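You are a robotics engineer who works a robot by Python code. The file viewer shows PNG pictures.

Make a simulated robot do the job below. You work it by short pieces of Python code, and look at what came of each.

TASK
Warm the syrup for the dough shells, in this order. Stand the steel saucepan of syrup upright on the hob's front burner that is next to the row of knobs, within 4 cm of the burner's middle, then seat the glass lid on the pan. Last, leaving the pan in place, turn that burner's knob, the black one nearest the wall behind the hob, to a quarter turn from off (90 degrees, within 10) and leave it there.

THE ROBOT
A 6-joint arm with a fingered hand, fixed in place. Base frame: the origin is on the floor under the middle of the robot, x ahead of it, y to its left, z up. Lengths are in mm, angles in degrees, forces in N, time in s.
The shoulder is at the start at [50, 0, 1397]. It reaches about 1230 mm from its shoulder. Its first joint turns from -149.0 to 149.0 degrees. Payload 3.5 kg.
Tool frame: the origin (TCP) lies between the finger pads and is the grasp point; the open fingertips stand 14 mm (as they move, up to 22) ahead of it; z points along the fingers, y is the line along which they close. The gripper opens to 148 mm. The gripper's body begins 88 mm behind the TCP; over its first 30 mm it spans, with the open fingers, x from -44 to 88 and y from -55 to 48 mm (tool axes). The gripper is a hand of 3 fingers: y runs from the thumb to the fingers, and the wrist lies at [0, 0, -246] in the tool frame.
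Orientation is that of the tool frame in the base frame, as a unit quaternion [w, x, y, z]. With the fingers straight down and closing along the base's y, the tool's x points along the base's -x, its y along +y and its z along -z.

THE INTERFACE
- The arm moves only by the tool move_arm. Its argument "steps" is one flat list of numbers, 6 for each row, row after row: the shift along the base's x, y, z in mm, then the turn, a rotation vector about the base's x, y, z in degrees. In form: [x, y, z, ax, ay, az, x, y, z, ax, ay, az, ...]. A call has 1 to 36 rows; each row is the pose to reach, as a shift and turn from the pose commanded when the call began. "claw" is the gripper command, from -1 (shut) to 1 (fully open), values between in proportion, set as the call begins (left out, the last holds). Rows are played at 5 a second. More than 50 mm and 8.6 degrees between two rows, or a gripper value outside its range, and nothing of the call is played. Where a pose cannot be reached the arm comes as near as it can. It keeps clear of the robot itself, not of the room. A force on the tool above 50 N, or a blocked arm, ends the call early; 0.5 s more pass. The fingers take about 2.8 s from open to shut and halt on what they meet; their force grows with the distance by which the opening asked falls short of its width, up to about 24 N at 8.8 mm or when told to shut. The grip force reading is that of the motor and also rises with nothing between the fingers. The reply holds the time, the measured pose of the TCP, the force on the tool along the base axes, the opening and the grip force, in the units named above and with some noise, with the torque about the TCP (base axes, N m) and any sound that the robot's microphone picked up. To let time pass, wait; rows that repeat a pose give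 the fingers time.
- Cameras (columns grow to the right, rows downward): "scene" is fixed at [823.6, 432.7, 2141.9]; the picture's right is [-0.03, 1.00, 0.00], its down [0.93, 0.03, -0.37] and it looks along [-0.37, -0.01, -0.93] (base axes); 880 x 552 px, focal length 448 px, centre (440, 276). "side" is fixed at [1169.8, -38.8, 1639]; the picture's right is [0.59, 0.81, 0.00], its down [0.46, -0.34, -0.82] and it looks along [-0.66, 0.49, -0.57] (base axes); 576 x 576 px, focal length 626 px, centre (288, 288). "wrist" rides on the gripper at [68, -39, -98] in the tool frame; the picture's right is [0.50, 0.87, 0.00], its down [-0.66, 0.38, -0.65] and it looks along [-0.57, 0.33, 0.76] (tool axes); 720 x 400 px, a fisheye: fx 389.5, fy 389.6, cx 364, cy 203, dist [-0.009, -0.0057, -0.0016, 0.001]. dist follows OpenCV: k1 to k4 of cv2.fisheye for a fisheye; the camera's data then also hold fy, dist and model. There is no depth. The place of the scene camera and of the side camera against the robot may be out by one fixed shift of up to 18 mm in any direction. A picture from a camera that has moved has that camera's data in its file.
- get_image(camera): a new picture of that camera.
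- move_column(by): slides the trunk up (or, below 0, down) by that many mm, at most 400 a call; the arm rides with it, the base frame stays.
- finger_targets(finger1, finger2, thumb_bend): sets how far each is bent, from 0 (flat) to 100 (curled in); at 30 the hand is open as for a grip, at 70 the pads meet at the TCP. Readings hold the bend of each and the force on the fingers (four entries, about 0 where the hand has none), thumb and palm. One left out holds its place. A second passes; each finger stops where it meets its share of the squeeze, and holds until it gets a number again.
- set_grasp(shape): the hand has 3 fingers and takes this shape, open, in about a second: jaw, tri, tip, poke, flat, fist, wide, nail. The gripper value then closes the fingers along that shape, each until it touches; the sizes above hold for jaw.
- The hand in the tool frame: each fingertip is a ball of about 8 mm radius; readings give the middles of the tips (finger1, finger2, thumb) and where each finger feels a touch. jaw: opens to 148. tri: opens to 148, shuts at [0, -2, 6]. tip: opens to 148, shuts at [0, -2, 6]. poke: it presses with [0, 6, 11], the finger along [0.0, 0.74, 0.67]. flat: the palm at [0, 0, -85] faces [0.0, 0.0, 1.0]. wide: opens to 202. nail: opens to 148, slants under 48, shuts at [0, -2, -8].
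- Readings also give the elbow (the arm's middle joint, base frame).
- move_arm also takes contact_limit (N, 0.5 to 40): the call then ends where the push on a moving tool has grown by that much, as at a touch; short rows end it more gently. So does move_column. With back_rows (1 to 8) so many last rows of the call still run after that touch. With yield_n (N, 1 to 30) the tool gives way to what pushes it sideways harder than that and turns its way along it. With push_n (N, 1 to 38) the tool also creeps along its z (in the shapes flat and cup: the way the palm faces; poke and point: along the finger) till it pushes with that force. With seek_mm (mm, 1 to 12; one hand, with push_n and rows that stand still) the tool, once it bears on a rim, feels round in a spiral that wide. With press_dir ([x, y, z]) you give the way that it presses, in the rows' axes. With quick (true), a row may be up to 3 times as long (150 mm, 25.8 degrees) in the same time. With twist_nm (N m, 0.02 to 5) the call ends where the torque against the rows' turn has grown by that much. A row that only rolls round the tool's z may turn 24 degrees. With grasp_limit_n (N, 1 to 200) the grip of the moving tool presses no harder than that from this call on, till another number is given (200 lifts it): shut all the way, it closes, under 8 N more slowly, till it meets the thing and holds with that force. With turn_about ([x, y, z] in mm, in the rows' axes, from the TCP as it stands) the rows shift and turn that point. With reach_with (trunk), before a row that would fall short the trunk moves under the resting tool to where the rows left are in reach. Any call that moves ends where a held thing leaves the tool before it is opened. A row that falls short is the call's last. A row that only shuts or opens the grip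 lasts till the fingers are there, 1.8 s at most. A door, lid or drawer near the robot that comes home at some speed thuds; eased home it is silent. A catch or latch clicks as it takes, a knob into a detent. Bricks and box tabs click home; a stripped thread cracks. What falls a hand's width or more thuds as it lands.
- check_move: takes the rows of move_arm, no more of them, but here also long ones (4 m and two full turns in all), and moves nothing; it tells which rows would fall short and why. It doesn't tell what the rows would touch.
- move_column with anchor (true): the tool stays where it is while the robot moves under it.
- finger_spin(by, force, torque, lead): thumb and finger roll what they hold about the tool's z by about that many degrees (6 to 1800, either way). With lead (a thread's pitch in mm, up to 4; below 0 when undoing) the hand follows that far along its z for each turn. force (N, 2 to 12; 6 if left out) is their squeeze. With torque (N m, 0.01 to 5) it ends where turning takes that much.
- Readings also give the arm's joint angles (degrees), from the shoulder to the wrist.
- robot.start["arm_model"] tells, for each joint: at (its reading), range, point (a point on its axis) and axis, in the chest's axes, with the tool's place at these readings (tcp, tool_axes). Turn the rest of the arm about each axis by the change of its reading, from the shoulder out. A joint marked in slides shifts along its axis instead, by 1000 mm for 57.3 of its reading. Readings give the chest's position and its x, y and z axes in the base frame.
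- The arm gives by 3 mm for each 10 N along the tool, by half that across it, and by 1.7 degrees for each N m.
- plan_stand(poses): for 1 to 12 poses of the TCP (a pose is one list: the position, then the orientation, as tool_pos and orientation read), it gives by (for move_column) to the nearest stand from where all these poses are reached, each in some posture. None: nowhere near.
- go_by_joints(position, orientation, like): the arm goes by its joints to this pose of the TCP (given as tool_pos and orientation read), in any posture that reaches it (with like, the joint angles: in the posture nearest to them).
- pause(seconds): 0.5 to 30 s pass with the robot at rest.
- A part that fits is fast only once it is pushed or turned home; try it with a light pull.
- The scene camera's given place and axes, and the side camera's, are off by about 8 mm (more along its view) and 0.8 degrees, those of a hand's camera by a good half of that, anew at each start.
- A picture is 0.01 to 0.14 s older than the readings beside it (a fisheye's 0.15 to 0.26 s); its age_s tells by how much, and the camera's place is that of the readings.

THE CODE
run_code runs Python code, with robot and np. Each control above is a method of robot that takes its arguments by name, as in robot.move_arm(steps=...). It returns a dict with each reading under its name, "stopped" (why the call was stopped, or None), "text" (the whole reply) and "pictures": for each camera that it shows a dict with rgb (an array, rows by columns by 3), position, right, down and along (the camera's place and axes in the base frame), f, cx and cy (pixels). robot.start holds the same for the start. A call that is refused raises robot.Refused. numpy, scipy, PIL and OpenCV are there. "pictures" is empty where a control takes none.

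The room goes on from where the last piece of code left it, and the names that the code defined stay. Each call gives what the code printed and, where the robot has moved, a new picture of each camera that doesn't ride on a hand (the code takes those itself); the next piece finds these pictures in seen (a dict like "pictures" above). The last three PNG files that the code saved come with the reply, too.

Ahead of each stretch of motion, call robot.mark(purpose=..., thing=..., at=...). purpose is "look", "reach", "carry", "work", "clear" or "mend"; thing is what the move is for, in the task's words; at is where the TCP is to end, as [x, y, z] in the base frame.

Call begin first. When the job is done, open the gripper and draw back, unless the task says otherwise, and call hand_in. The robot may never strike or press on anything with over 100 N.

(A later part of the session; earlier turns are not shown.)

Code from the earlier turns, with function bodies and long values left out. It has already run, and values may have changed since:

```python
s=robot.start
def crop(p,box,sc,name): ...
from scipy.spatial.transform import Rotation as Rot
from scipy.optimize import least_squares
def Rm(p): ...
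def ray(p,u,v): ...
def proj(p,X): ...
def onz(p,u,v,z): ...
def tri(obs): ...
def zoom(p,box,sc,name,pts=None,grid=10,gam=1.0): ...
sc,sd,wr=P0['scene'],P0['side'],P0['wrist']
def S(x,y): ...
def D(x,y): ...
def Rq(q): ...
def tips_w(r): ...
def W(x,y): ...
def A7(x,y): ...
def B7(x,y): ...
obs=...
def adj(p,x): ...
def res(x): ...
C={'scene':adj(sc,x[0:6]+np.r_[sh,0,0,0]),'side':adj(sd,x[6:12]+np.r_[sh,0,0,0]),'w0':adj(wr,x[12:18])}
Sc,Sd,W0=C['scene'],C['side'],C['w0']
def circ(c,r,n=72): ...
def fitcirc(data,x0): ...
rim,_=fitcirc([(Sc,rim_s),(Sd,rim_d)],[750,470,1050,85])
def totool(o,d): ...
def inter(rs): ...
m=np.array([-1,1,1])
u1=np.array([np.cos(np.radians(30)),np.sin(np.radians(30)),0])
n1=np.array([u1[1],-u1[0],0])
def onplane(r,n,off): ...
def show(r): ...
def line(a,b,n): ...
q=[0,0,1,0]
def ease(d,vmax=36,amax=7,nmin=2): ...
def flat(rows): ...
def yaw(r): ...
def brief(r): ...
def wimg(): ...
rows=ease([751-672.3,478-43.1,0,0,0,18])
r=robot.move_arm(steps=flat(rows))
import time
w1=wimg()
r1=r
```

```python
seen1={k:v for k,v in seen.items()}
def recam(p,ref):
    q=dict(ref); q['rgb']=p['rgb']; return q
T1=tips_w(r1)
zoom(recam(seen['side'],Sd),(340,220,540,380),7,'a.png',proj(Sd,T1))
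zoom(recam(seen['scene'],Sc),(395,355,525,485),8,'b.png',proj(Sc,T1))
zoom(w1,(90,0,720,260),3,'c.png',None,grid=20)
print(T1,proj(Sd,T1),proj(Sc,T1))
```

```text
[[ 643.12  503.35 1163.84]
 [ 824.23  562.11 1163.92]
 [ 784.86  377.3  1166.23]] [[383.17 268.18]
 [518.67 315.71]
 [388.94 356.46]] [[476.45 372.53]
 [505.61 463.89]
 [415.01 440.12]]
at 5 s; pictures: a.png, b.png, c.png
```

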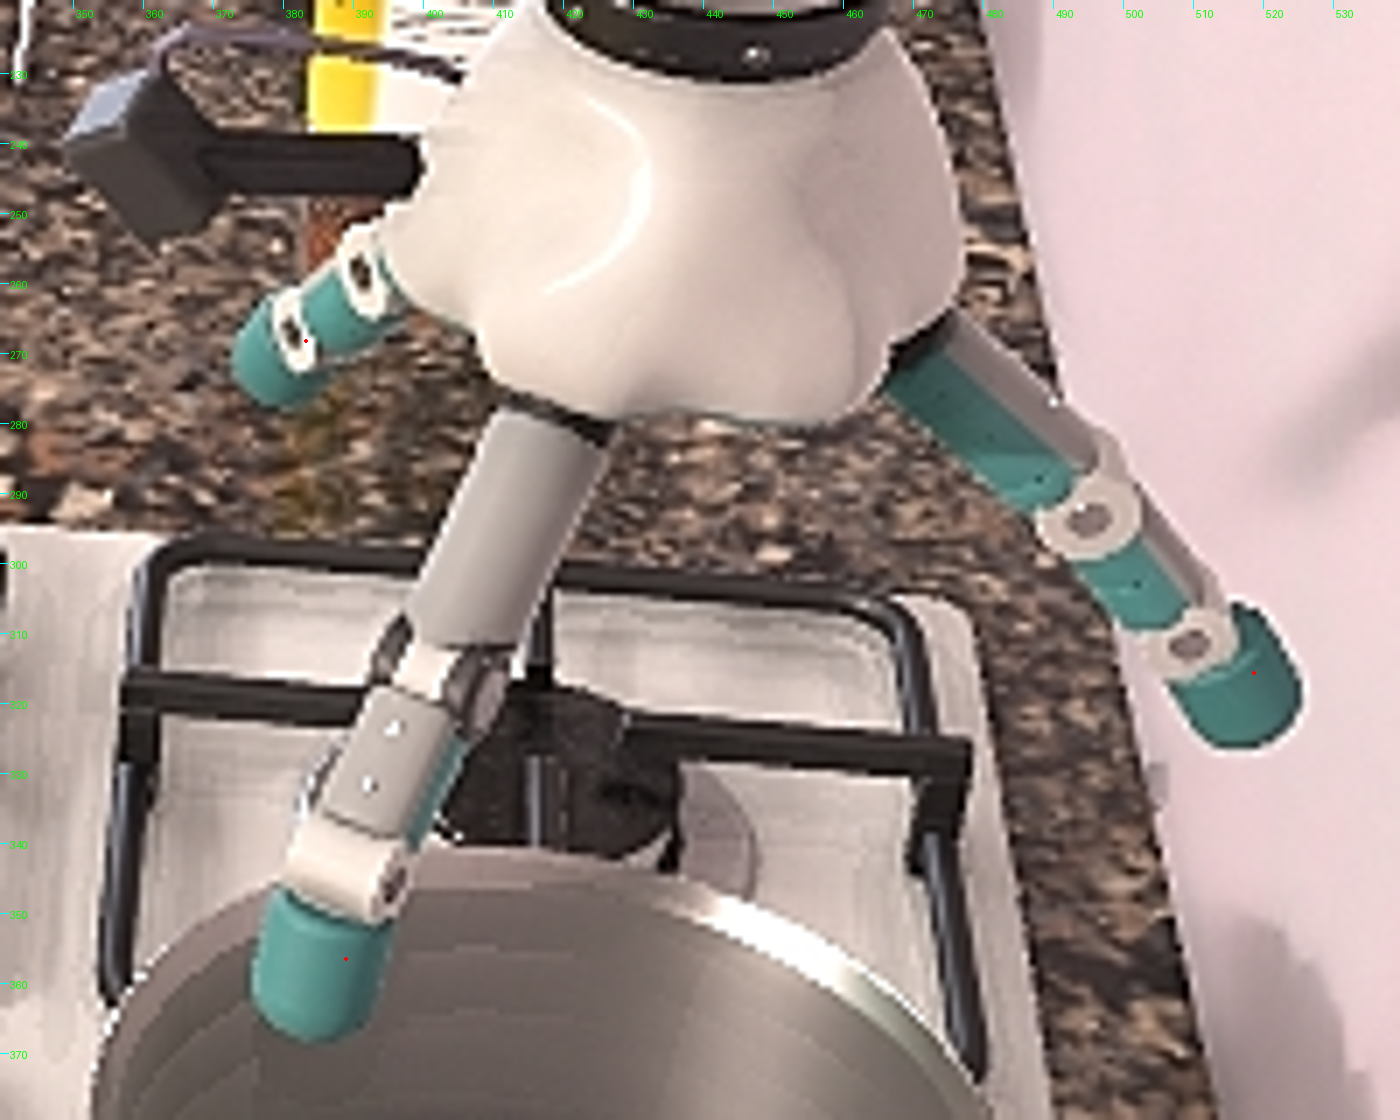

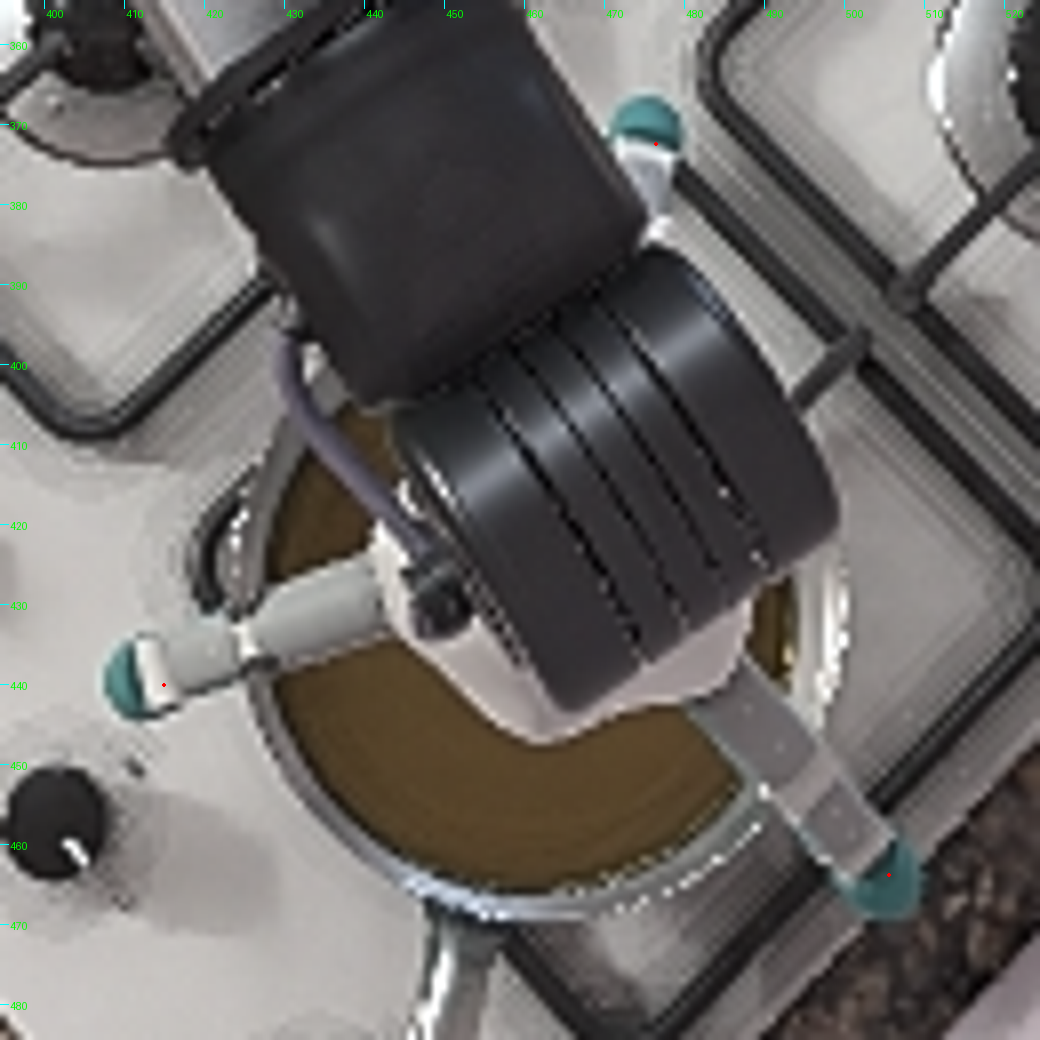

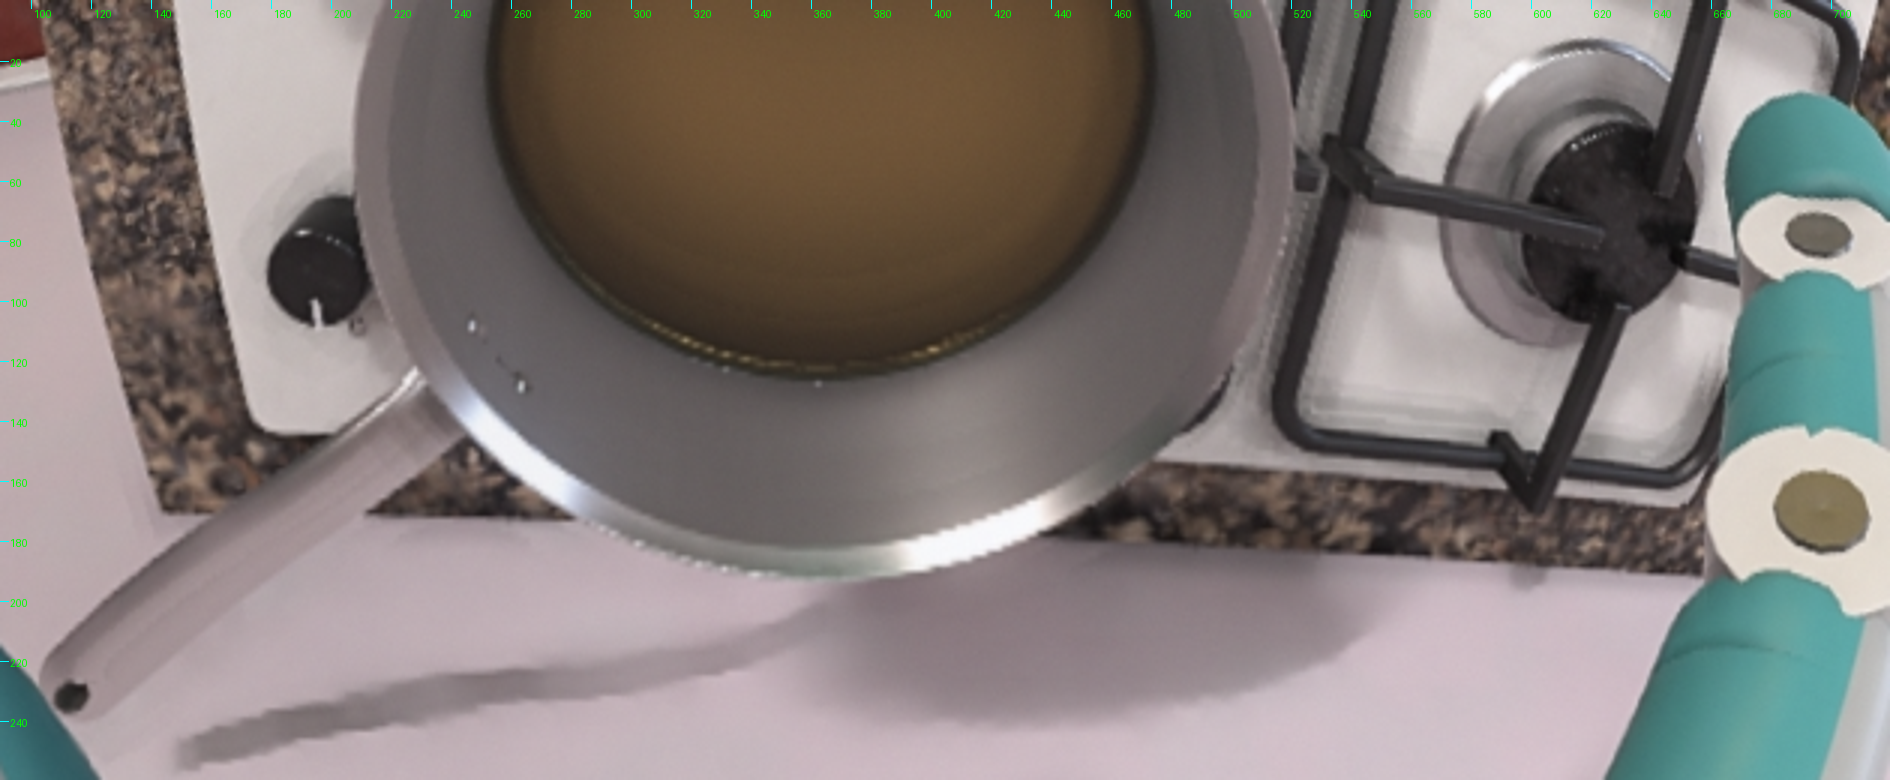

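```python
def W1(x,y): return (90+x/3-.5,y/3-.5)
def Z(box,sc_): return lambda x,y:(box[0]+x/sc_-.5,box[1]+y/sc_-.5)
zs=Z((340,220),7); zc=Z((395,355),8); zd=Z((330,320),6)
obs['hole']['w1']=W1(72,696); obs['k4']['w1']=W1(317,312)
obs['o4']={'w1':W1(357,326),'side':zd(928,1373)}
obs['cc']={'w1':W1(162,512),'w0':W(80,1327)}
obs['gB']={'w1':W1(1535,510),'side':zs(970,748),'scene':S(1065,655)}
obs['gBi']={'w1':W1(1610,310),'scene':S(970,565)}
obs['gF2']={'w1':W1(1378,187),'scene':S(832,650)}
obs['gF2i']={'w1':W1(1605,237),'scene':S(922,556)}
for k in ('gFi','gLi'): obs[k].pop('scene',None)
obs['gF'].pop('scene',None)
groups=[['k1','k2','k3','k4'],['stain','d1','d2','d3','d4','o1','o4'],['gF','gFi','gR','gLi','gB','gBi','gF2','gF2i']]
wviews={'w0':wr,'w1':w1}
tipobs=[(s,0,'scene',(170+972/8-.5,320+230/8-.5)),(s,1,'scene',(170+884/8-.5,320+768/8-.5)),(s,1,'side',(845/6-.5,340+780/6-.5)),
 (r1,0,'side',zs(285,358)),(r1,1,'side',zs(1243,688)),(r1,2,'side',zs(318,978)),(r1,0,'scene',zc(646,133)),(r1,1,'scene',zc(884,881)),(r1,2,'scene',zc(143,680))]
rim_w=[W1(*p) for p in [(355,170),(378,285),(430,385),(500,465),(600,530),(830,578),(1000,552),(1150,465),(1250,335),(1295,170),(1280,30),(375,20)]]
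rim_d2=[zd(*p) for p in [(136,360),(165,240),(260,165),(450,124),(700,170),(870,295),(932,440),(880,570),(750,650),(590,674),(400,640),(230,540)]]
rim_s2=[Z((400,370),7)(*p) for p in [(430,132),(168,400),(706,420),(440,702),(250,215),(610,205),(625,625),(240,610)]]
circles={'rim':([750,478,1042,89],{'scene':rim_s2,'side':rim_d2,'w1':rim_w})}
def adjw(p,x):
    q=dict(p); M=Rm(p); q['position']=np.array(p['position'])+M.T@x[:3]
    R=Rot.from_rotvec(M.T@np.radians(x[3:6])).as_matrix()
    for k in('right','down','along'): q[k]=R@np.array(p[k])
    return q
def mkcams(x):
    sh=np.r_[x[18:21],0,0,0]
    C={'scene':adj(sc,x[0:6]+sh),'side':adj(sd,x[6:12]+sh)}
    for k,p in wviews.items(): C[k]=adjw(p,x[12:18])
    return C
def BA(verbose=True):
    global C,xs,PT,CI
    names=list(obs); cn=list(circles)
    C0=mkcams(np.zeros(23))
    X0=np.array([tri([(C0[c],*uv) for c,uv in obs[n].items()])[0] for n in names])
    N=23+3*len(names)
    def res(x):
        C=mkcams(x); X=x[23:N].reshape(-1,3); r=[]
        for i,n in enumerate(names):
            for c,uv in obs[n].items(): r+=list((proj(C[c],X[i])[0]-uv)/(0.5 if c in('scene','side') else 0.9))
        for rr,i,c,uv in tipobs:
            t=np.array(rr['fingertips'][i]); u=t*[1,1,0]; u/=np.linalg.norm(u)
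            P=np.array(rr['tool_pos'])+Rq(rr['orientation']).apply(t+u*x[21]+np.array([0,0,x[22]]))
            r+=list((proj(C[c],P)[0]-uv)/(0.6 if c=='scene' else 1.2))
        for g in groups:
            z=np.array([X[names.index(n),2] for n in g]); r+=list((z-z.mean())/0.4)
        for j,n in enumerate(cn):
            cc=x[N+4*j:N+4*j+4]
            for c,pts in circles[n][1].items():
                for u,v in pts:
                    Xp=onz(C[c],u,v,cc[2]); r.append((np.hypot(*(Xp[:2]-cc[:2]))-cc[3])/(1.0 if c in('scene','side') else 0.7))
        r+=list(x[0:3]/6)+list(x[3:6]/.5)+list(x[6:9]/6)+list(x[9:12]/.5)+list(x[12:15]/3)+list(x[15:18]/.3)+list(x[18:21]/9)+[x[21]/2,x[22]/2]
        return np.array(r)
    x0=np.r_[np.zeros(23),X0.ravel(),np.ravel([circles[n][0] for n in cn])]
    so=least_squares(res,x0,loss='soft_l1',x_scale='jac',max_nfev=60); xs=so.x; C=mkcams(xs)
    cov=np.sqrt(np.diag(np.linalg.inv(so.jac.T@so.jac)))
    PT={n:xs[23:N].reshape(-1,3)[i] for i,n in enumerate(names)}
    CI={n:xs[N+4*j:N+4*j+4] for j,n in enumerate(cn)}
    print(xs[:18].reshape(3,6),xs[18:23],so.cost)
    if verbose:
        for n in names: print(n,PT[n],[np.round(proj(C[c],PT[n])[0]-uv,1).tolist() for c,uv in obs[n].items()])
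    for j,n in enumerate(cn): print(n,CI[n],'+-',cov[N+4*j:N+4*j+4])
BA()
Sc,Sd=C['scene'],C['side']
print('burner',tri([(Sc,*S(436,505)),(Sd,*D(440,412))]))
for nm,uv in [('PIP',zs(1088,520)),('DIP',zs(1189,645))]:
    o,d=ray(Sd,*uv); Ri=Rq(r1['orientation']).inv(); o=Ri.apply(o-np.array(r1['tool_pos']))*m; d=Ri.apply(d)*m
    X=onplane((o,d),n1,10.6); print(nm,X@u1,X[2])
```

```text
[[-1.12 -0.88  3.35 -0.13  0.12  0.11]
 [-1.93  1.95 -1.42 -0.2   0.26 -0.09]
 [-2.85  2.15  1.88 -0.52  0.19  0.26]] [-9.72  2.29  3.77  2.59  0.15] 27.69530057375311
k1 [658.92 172.02 941.41] [[0.1, 0.0], [-0.0, -0.3], [-0.8, 0.1]]
k2 [743.92 257.16 941.48] [[0.2, 0.4], [-0.1, -0.1], [-0.1, -0.2]]
k3 [829.18 341.94 941.46] [[-0.1, -0.0], [0.1, -0.1], [-0.3, -0.2]]
k4 [914.76 427.17 941.49] [[-0.1, 0.4], [-0.3, -0.0], [-0.1, -0.3], [0.4, 0.4]]
hole [ 993.87  430.8  1053.84] [[-0.1, 0.2], [-0.3, 0.1], [0.1, 0.3], [0.6, 0.6]]
stain [780.39 368.45 912.6 ] [[-0.1, -0.2], [0.1, 0.1], [0.2, 0.0]]
d1 [622.97 187.   912.59] [[0.2, -0.0], [-0.0, -0.1], [-0.4, 0.1]]
d2 [713.94 277.9  912.52] [[0.1, 0.0], [-0.2, -0.1], [-0.1, 0.6]]
d3 [804.53 357.34 912.53] [[-0.1, -0.1], [0.2, 0.4]]
d4 [884.96 437.43 912.58] [[0.0, -0.1], [-0.1, 0.1]]
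o1 [672.87 186.16 912.62] [[0.2, -0.1], [-0.6, -0.5]]
gF [488.94 260.9  950.93] [[-0.2, 0.4], [1.7, 0.3]]
gFi [549.86 324.24 951.06] [[0.3, 0.0], [-0.2, -1.0]]
gR [638.7  263.17 950.92] [[-0.3, 0.3], [0.1, -0.2], [0.0, -0.2]]
gLi [547.86 353.16 950.87] [[-0.3, 0.2], [1.6, 1.4]]
lid [-28.09 860.04 950.62] [[0.1, 0.1], [-0.1, -0.0]]
cap [ 346.01  868.16 1177.37] [[0.1, 0.1], [-0.1, -0.0]]
tip [185.47 838.14 904.79] [[0.0, 0.0], [-0.0, -0.0]]
th1 [ -15.62 1015.99  908.4 ] [[-0.1, -0.2], [0.2, 0.0]]
th2 [   8.72 1034.53  911.84] [[-0.1, -0.1], [0.2, 0.0]]
th3 [ 52.31 948.99 910.32] [[0.2, 0.2], [-0.2, -0.0]]
tw [ 87.4  978.22 904.42] [[0.1, 0.2], [-0.2, -0.0]]
tw2 [   0.24 1084.98  909.35] [[0.2, 0.3], [-0.3, -0.1]]
o4 [928.31 441.17 912.67] [[0.4, -0.3], [0.1, 0.1]]
cc [1064.14  424.8   906.69] [[0.2, -0.2], [-0.1, 0.3]]
gB [652.66 754.06 951.  ] [[0.3, -0.2], [0.4, 0.2], [-0.2, -0.3]]
gBi [596.99 694.1  950.9 ] [[0.4, 0.6], [-0.6, 0.0]]
gF2 [651.56 603.39 950.99] [[-0.8, 0.1], [0.2, -1.3]]
gF2i [590.25 665.14 951.02] [[-1.3, -0.2], [0.4, -0.6]]
rim [ 752.95  480.81 1046.76   89.77] +- [0.86 0.78 2.08 0.3 ]
burner (array([564.02, 337.29, 932.15]), [array([-0., -0.]), array([0.1, 0.1])])
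PIP 75.39877568860757 -54.03337200182966
DIP 97.24524081632725 -28.774834646886347
at 5 s; pictures: none, as the robot has not moved
```

```python
def tcp_from_cam(p):
    Mt=np.array([[0.50,0.866,0.0],[-0.6558,0.3782,-0.6533],[-0.5653,0.3276,0.757]])
    R=Rm(p).T@Mt
    return np.array(p['position'])-R@np.array([68,-39,-98.])
print(tcp_from_cam(wr),tcp_from_cam(w1),tcp_from_cam(wimg()))
robot.mark(purpose='reach',thing='steel saucepan of syrup',at=[752,480,1035])
r=robot.move_column(by=-92); brief(r)
r=robot.move_column(by=1035-r['tool_pos'][2],contact_limit=4); brief(r)
time.sleep(0.3)
w2=wimg(); r2=r; print(tcp_from_cam(w2))
W2=adjw(w2,xs[12:18]); rim=CI['rim']
zoom(W2,(0,0,720,400),2,'a.png',proj(W2,circ(rim[:3],rim[3])),grid=40)
p=robot.get_image(camera='side')['pictures']['side']
zoom(p,(320,290,540,480),6,'b.png')
```

```text
[ 670.93   44.22 1151.01] [ 749.78  479.12 1151.32] [ 749.78  479.12 1151.32]
t 6.3 stop None pos [750.0, 479.1, 1060.0] rot [-0.23  0.   17.95] F [0.5, 0.2, -0.1] M [-0.01, 0.01, 0.0] w 201.9 gf 0.0
  bend [4.0, 4.0, 0.0] ff [0.0, 0.1, 0.1, 0.0, 0.0, 0.0] tips [[95.5, 54.9, -12.2], [-94.9, 55.0, -12.4], [-0.5, -108.7, -14.0]] j [-34.4, 0.0, 11.7, 11.7, -0.1, -90.1, -73.5]
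t 8.4 stop None pos [750.7, 479.1, 1033.9] rot [-0.23  0.   17.95] F [-0.8, -0.4, 0.4] M [0.0, 0.02, 0.01] w 201.9 gf 0.0
  bend [4.0, 4.0, 0.0] ff [0.0, 0.1, 0.0, 0.1, 0.1, 0.1] tips [[95.5, 54.9, -12.2], [-94.9, 55.0, -12.4], [-0.5, -108.7, -14.0]] j [-34.4, 0.0, 11.7, 11.7, -0.1, -90.1, -73.5]
[ 750.5   478.67 1033.49]
at 8 s; pictures: scene, side, a.png, b.png
```

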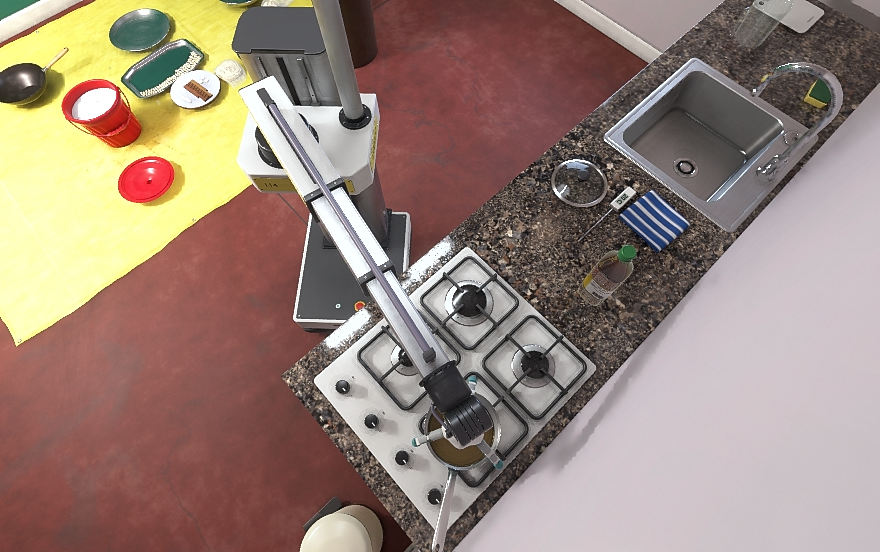

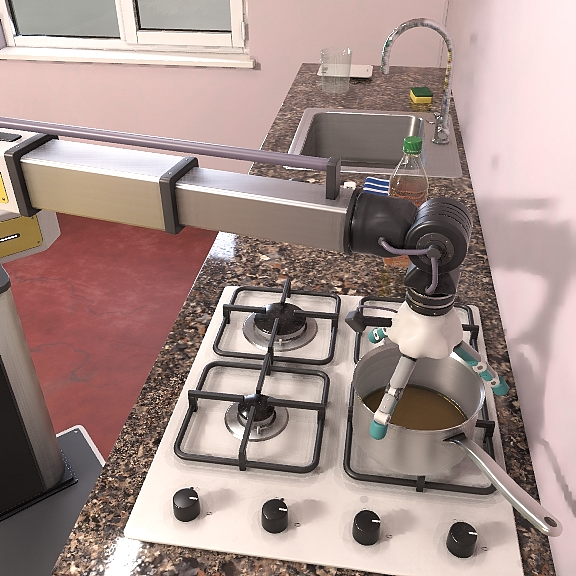

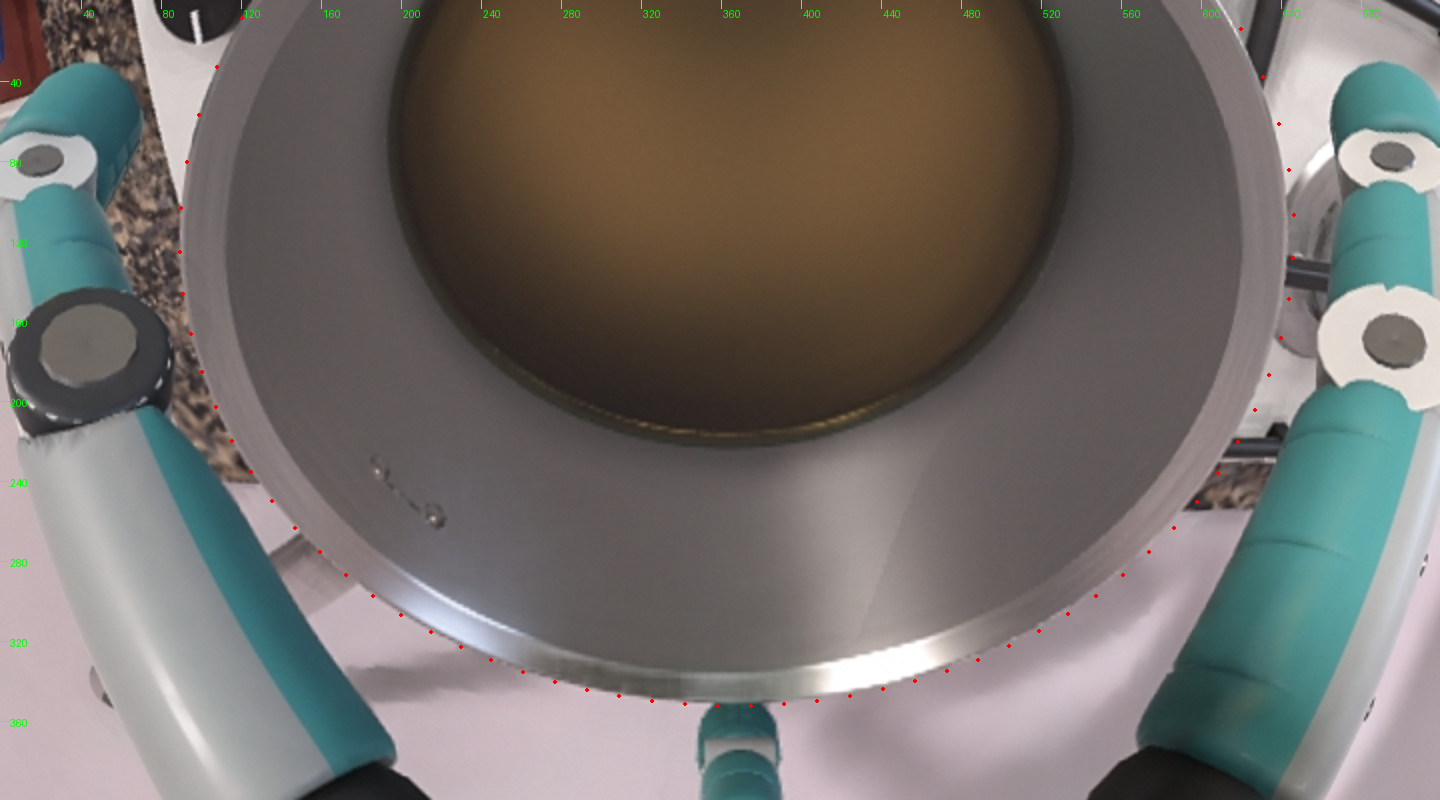

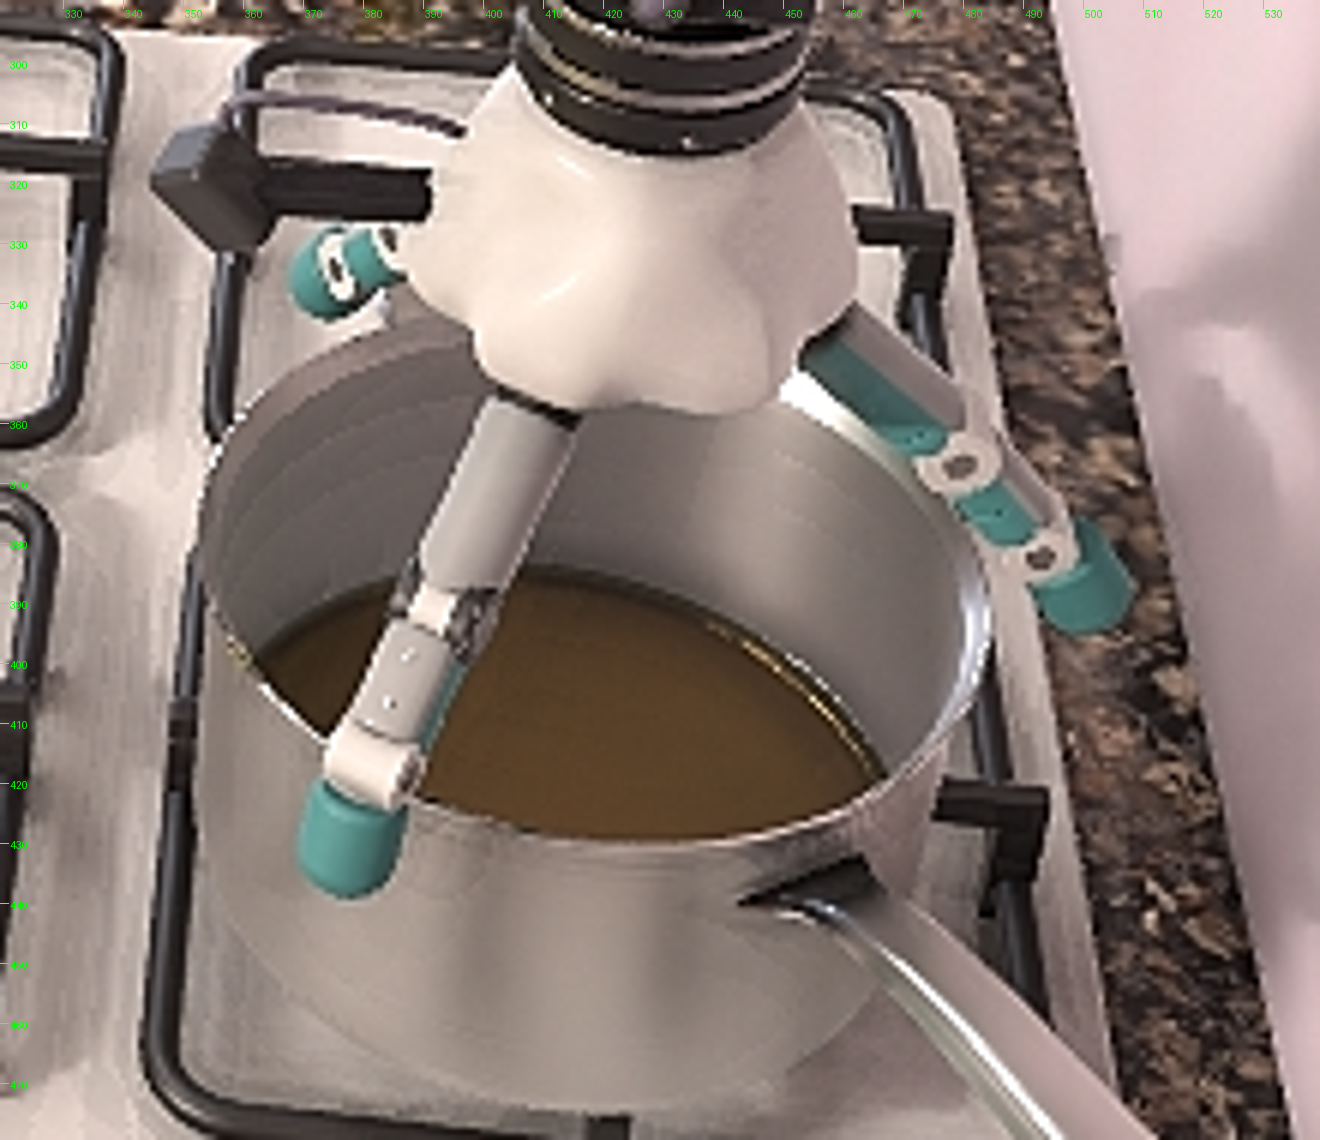

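```python
r=robot.move_arm(steps=flat([[1.5,0.8,0,0,0,0]]*6),claw=-1); print(r['text'])
time.sleep(0.3)
w3=wimg(); r3=r
W3=adjw(w3,xs[12:18])
zoom(W3,(0,0,720,400),2,'a.png',proj(W3,circ(rim[:3],rim[3])),grid=40)
p=robot.get_image(camera='side')['pictures']['side']
zoom(p,(320,290,540,480),6,'b.png')
```

```text
time: 10.1
tool_pos: [750.9, 479.6, 1034.4]
orientation: [-0.001, -0.155, 0.988, -0.001]
contact_force: [2.3, 1.1, 6.8]
mean force: [0.21, 0.54, 2.35]
ft_torque: [-0.03, 0.1, -0.06]
width: 181.0
grasp_force: 23.9
shape: wide
bend: [19.0, 21.0, 15.0]
finger forces: [27.0, 26.1, 0.1, 0.0, 27.2, 0.1]
fingertips: [[82.0, 49.8, -4.0], [-81.1, 45.5, -3.4], [-0.1, -94.3, -3.2]]
touch: [[77.0, 43.9, -16.9], [-74.9, 42.9, -16.8], [0.1, -89.0, -16.7]]
joint angles: [-34.3, 0.0, 11.7, 11.8, 0.0, -90.1, -73.5]
elbow: [669.9, 422.7, 1280.3]
joints allow a turn about the tool's z of: [240.0, -90.0]
trunk travel left (down, up): [-795.0, 175.0]
chest position: [-0.8, -0.2, 1279.3]
chest axes: [[1.0, 0.0, 0.0004], [0.0, 1.0, 0.0001], [-0.0004, -0.0001, 1.0]]
at 10 s; pictures: scene, side, a.png, b.png
```

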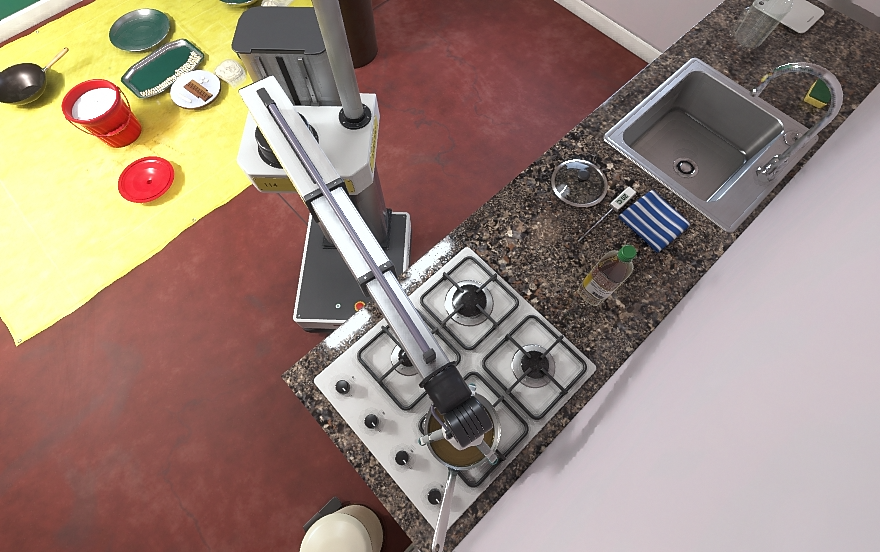

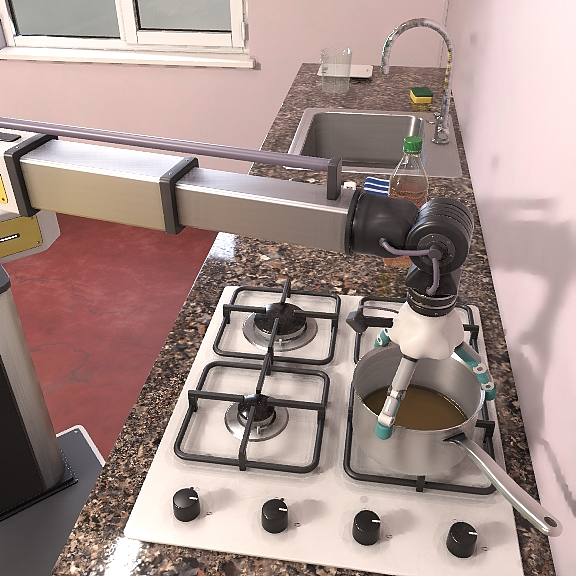

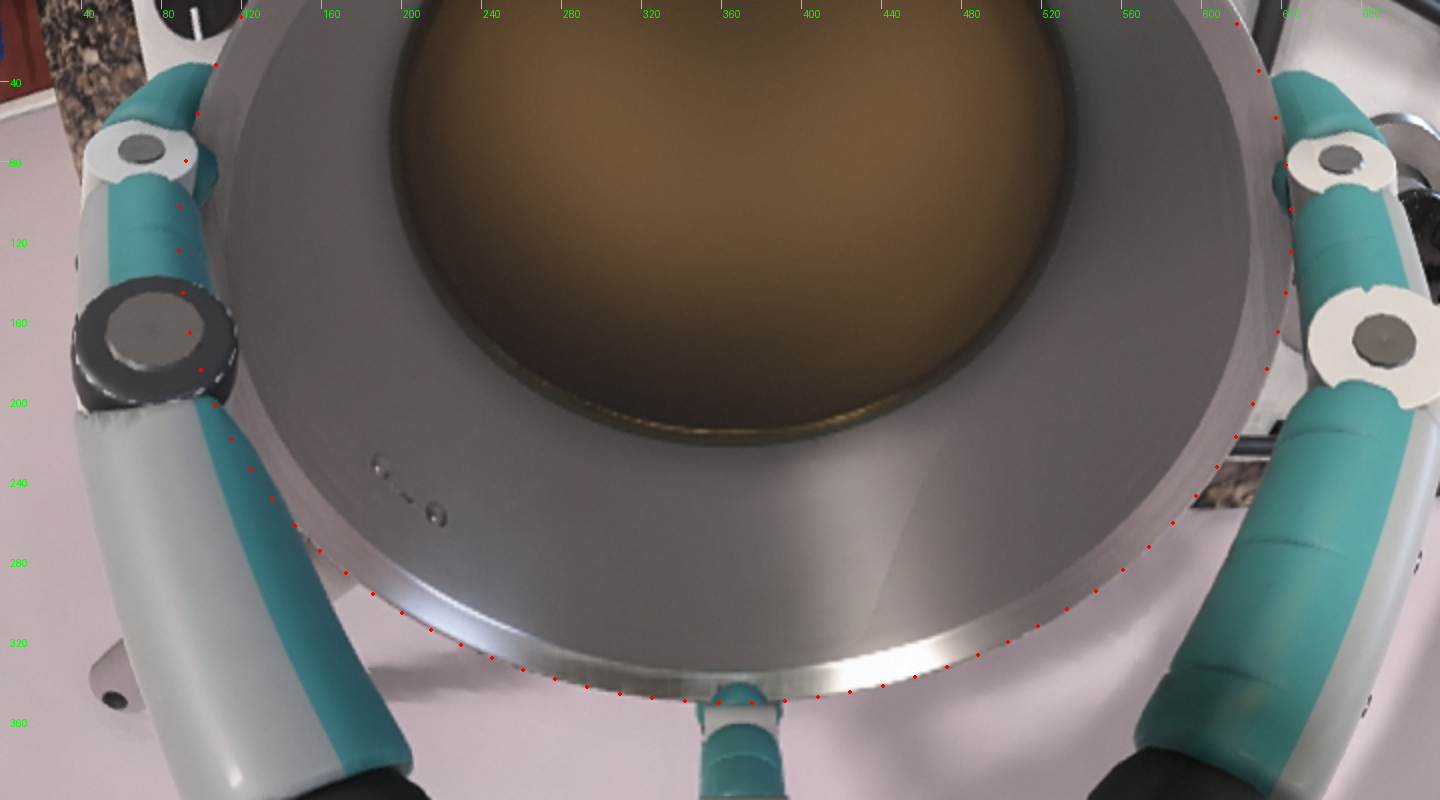

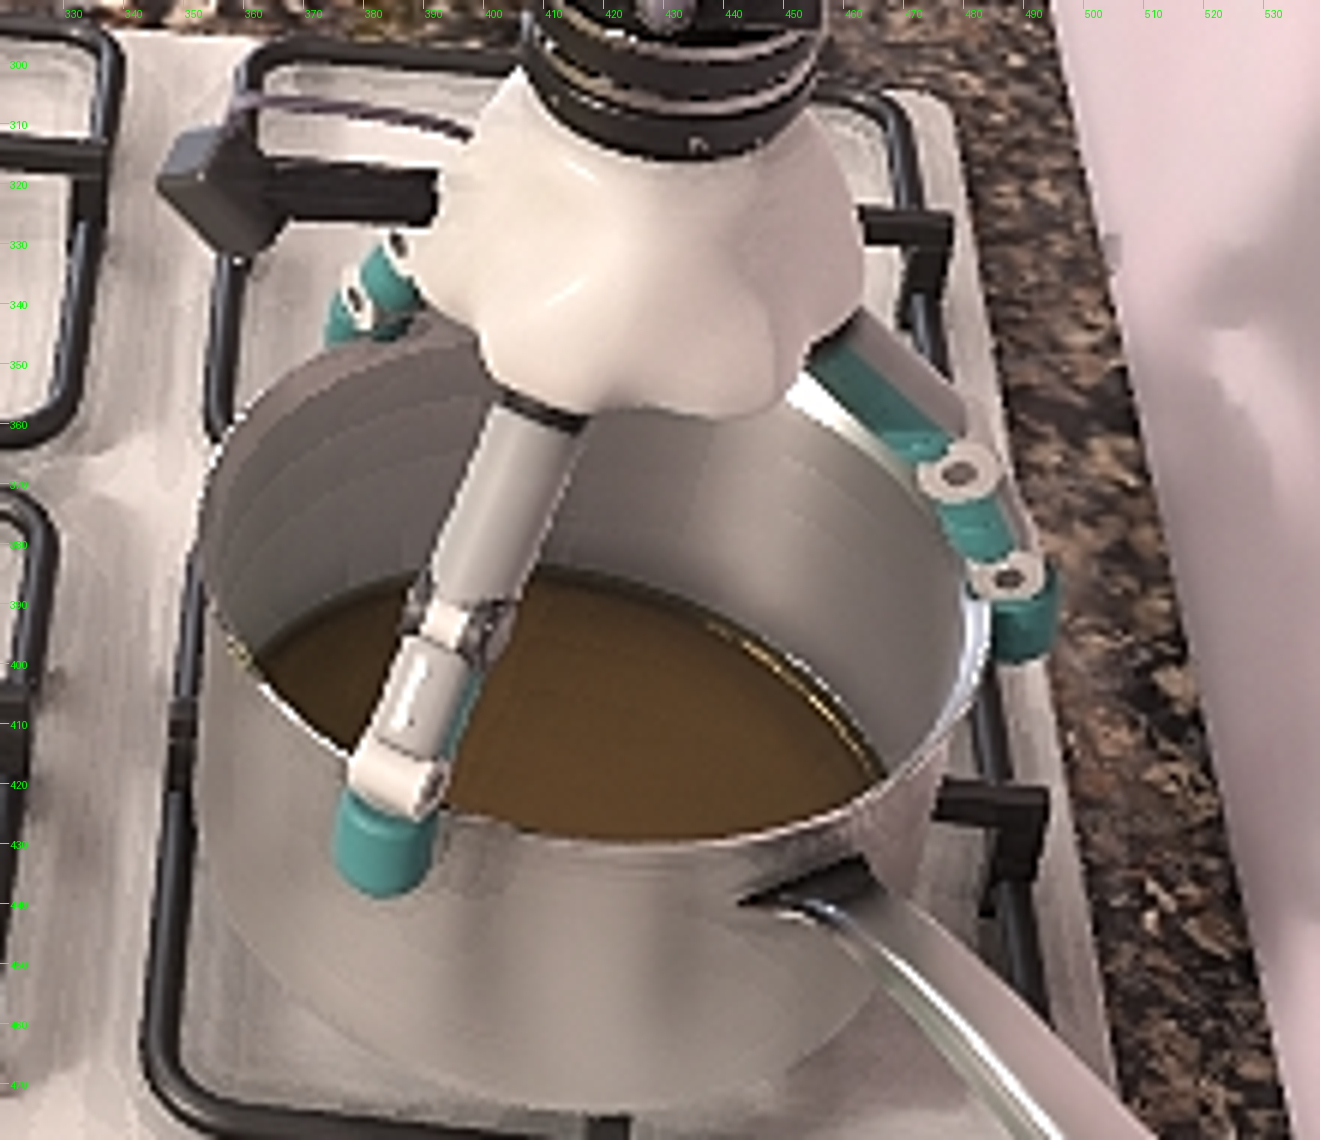

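```python
robot.mark(purpose='carry',thing='steel saucepan of syrup',at=[563,336.5,1035])
r=robot.move_column(by=30); brief(r)
time.sleep(0.3)
w4=wimg(); r4=r
W4=adjw(w4,xs[12:18])
zoom(W4,(0,0,720,400),2,'a.png',proj(W3,circ(rim[:3],rim[3])),grid=40)
p=robot.get_image(camera='side')['pictures']['side']
zoom(p,(320,290,576,560),5,'b.png')
```

```text
t 11.1 stop None pos [753.9, 477.7, 1066.8] rot [ 0.   -0.92 17.94] F [5.4, -0.5, 17.5] M [0.08, -0.59, -0.05] w 104.9 gf 24.0
  bend [54.0, 46.0, 34.0] ff [0.1, 23.0, 0.0, 0.0, 15.0, 0.0] tips [[30.9, 18.1, 10.4], [-43.4, 27.3, 10.1], [-0.2, -58.6, 10.1]] j [-34.4, 0.0, 11.7, 11.8, -0.4, -89.3, -73.6]
   touch [None, [-44.8, 29.1, 16.9], [1.4, -60.4, 15.6]]
at 11 s; pictures: scene, side, a.png, b.png
```

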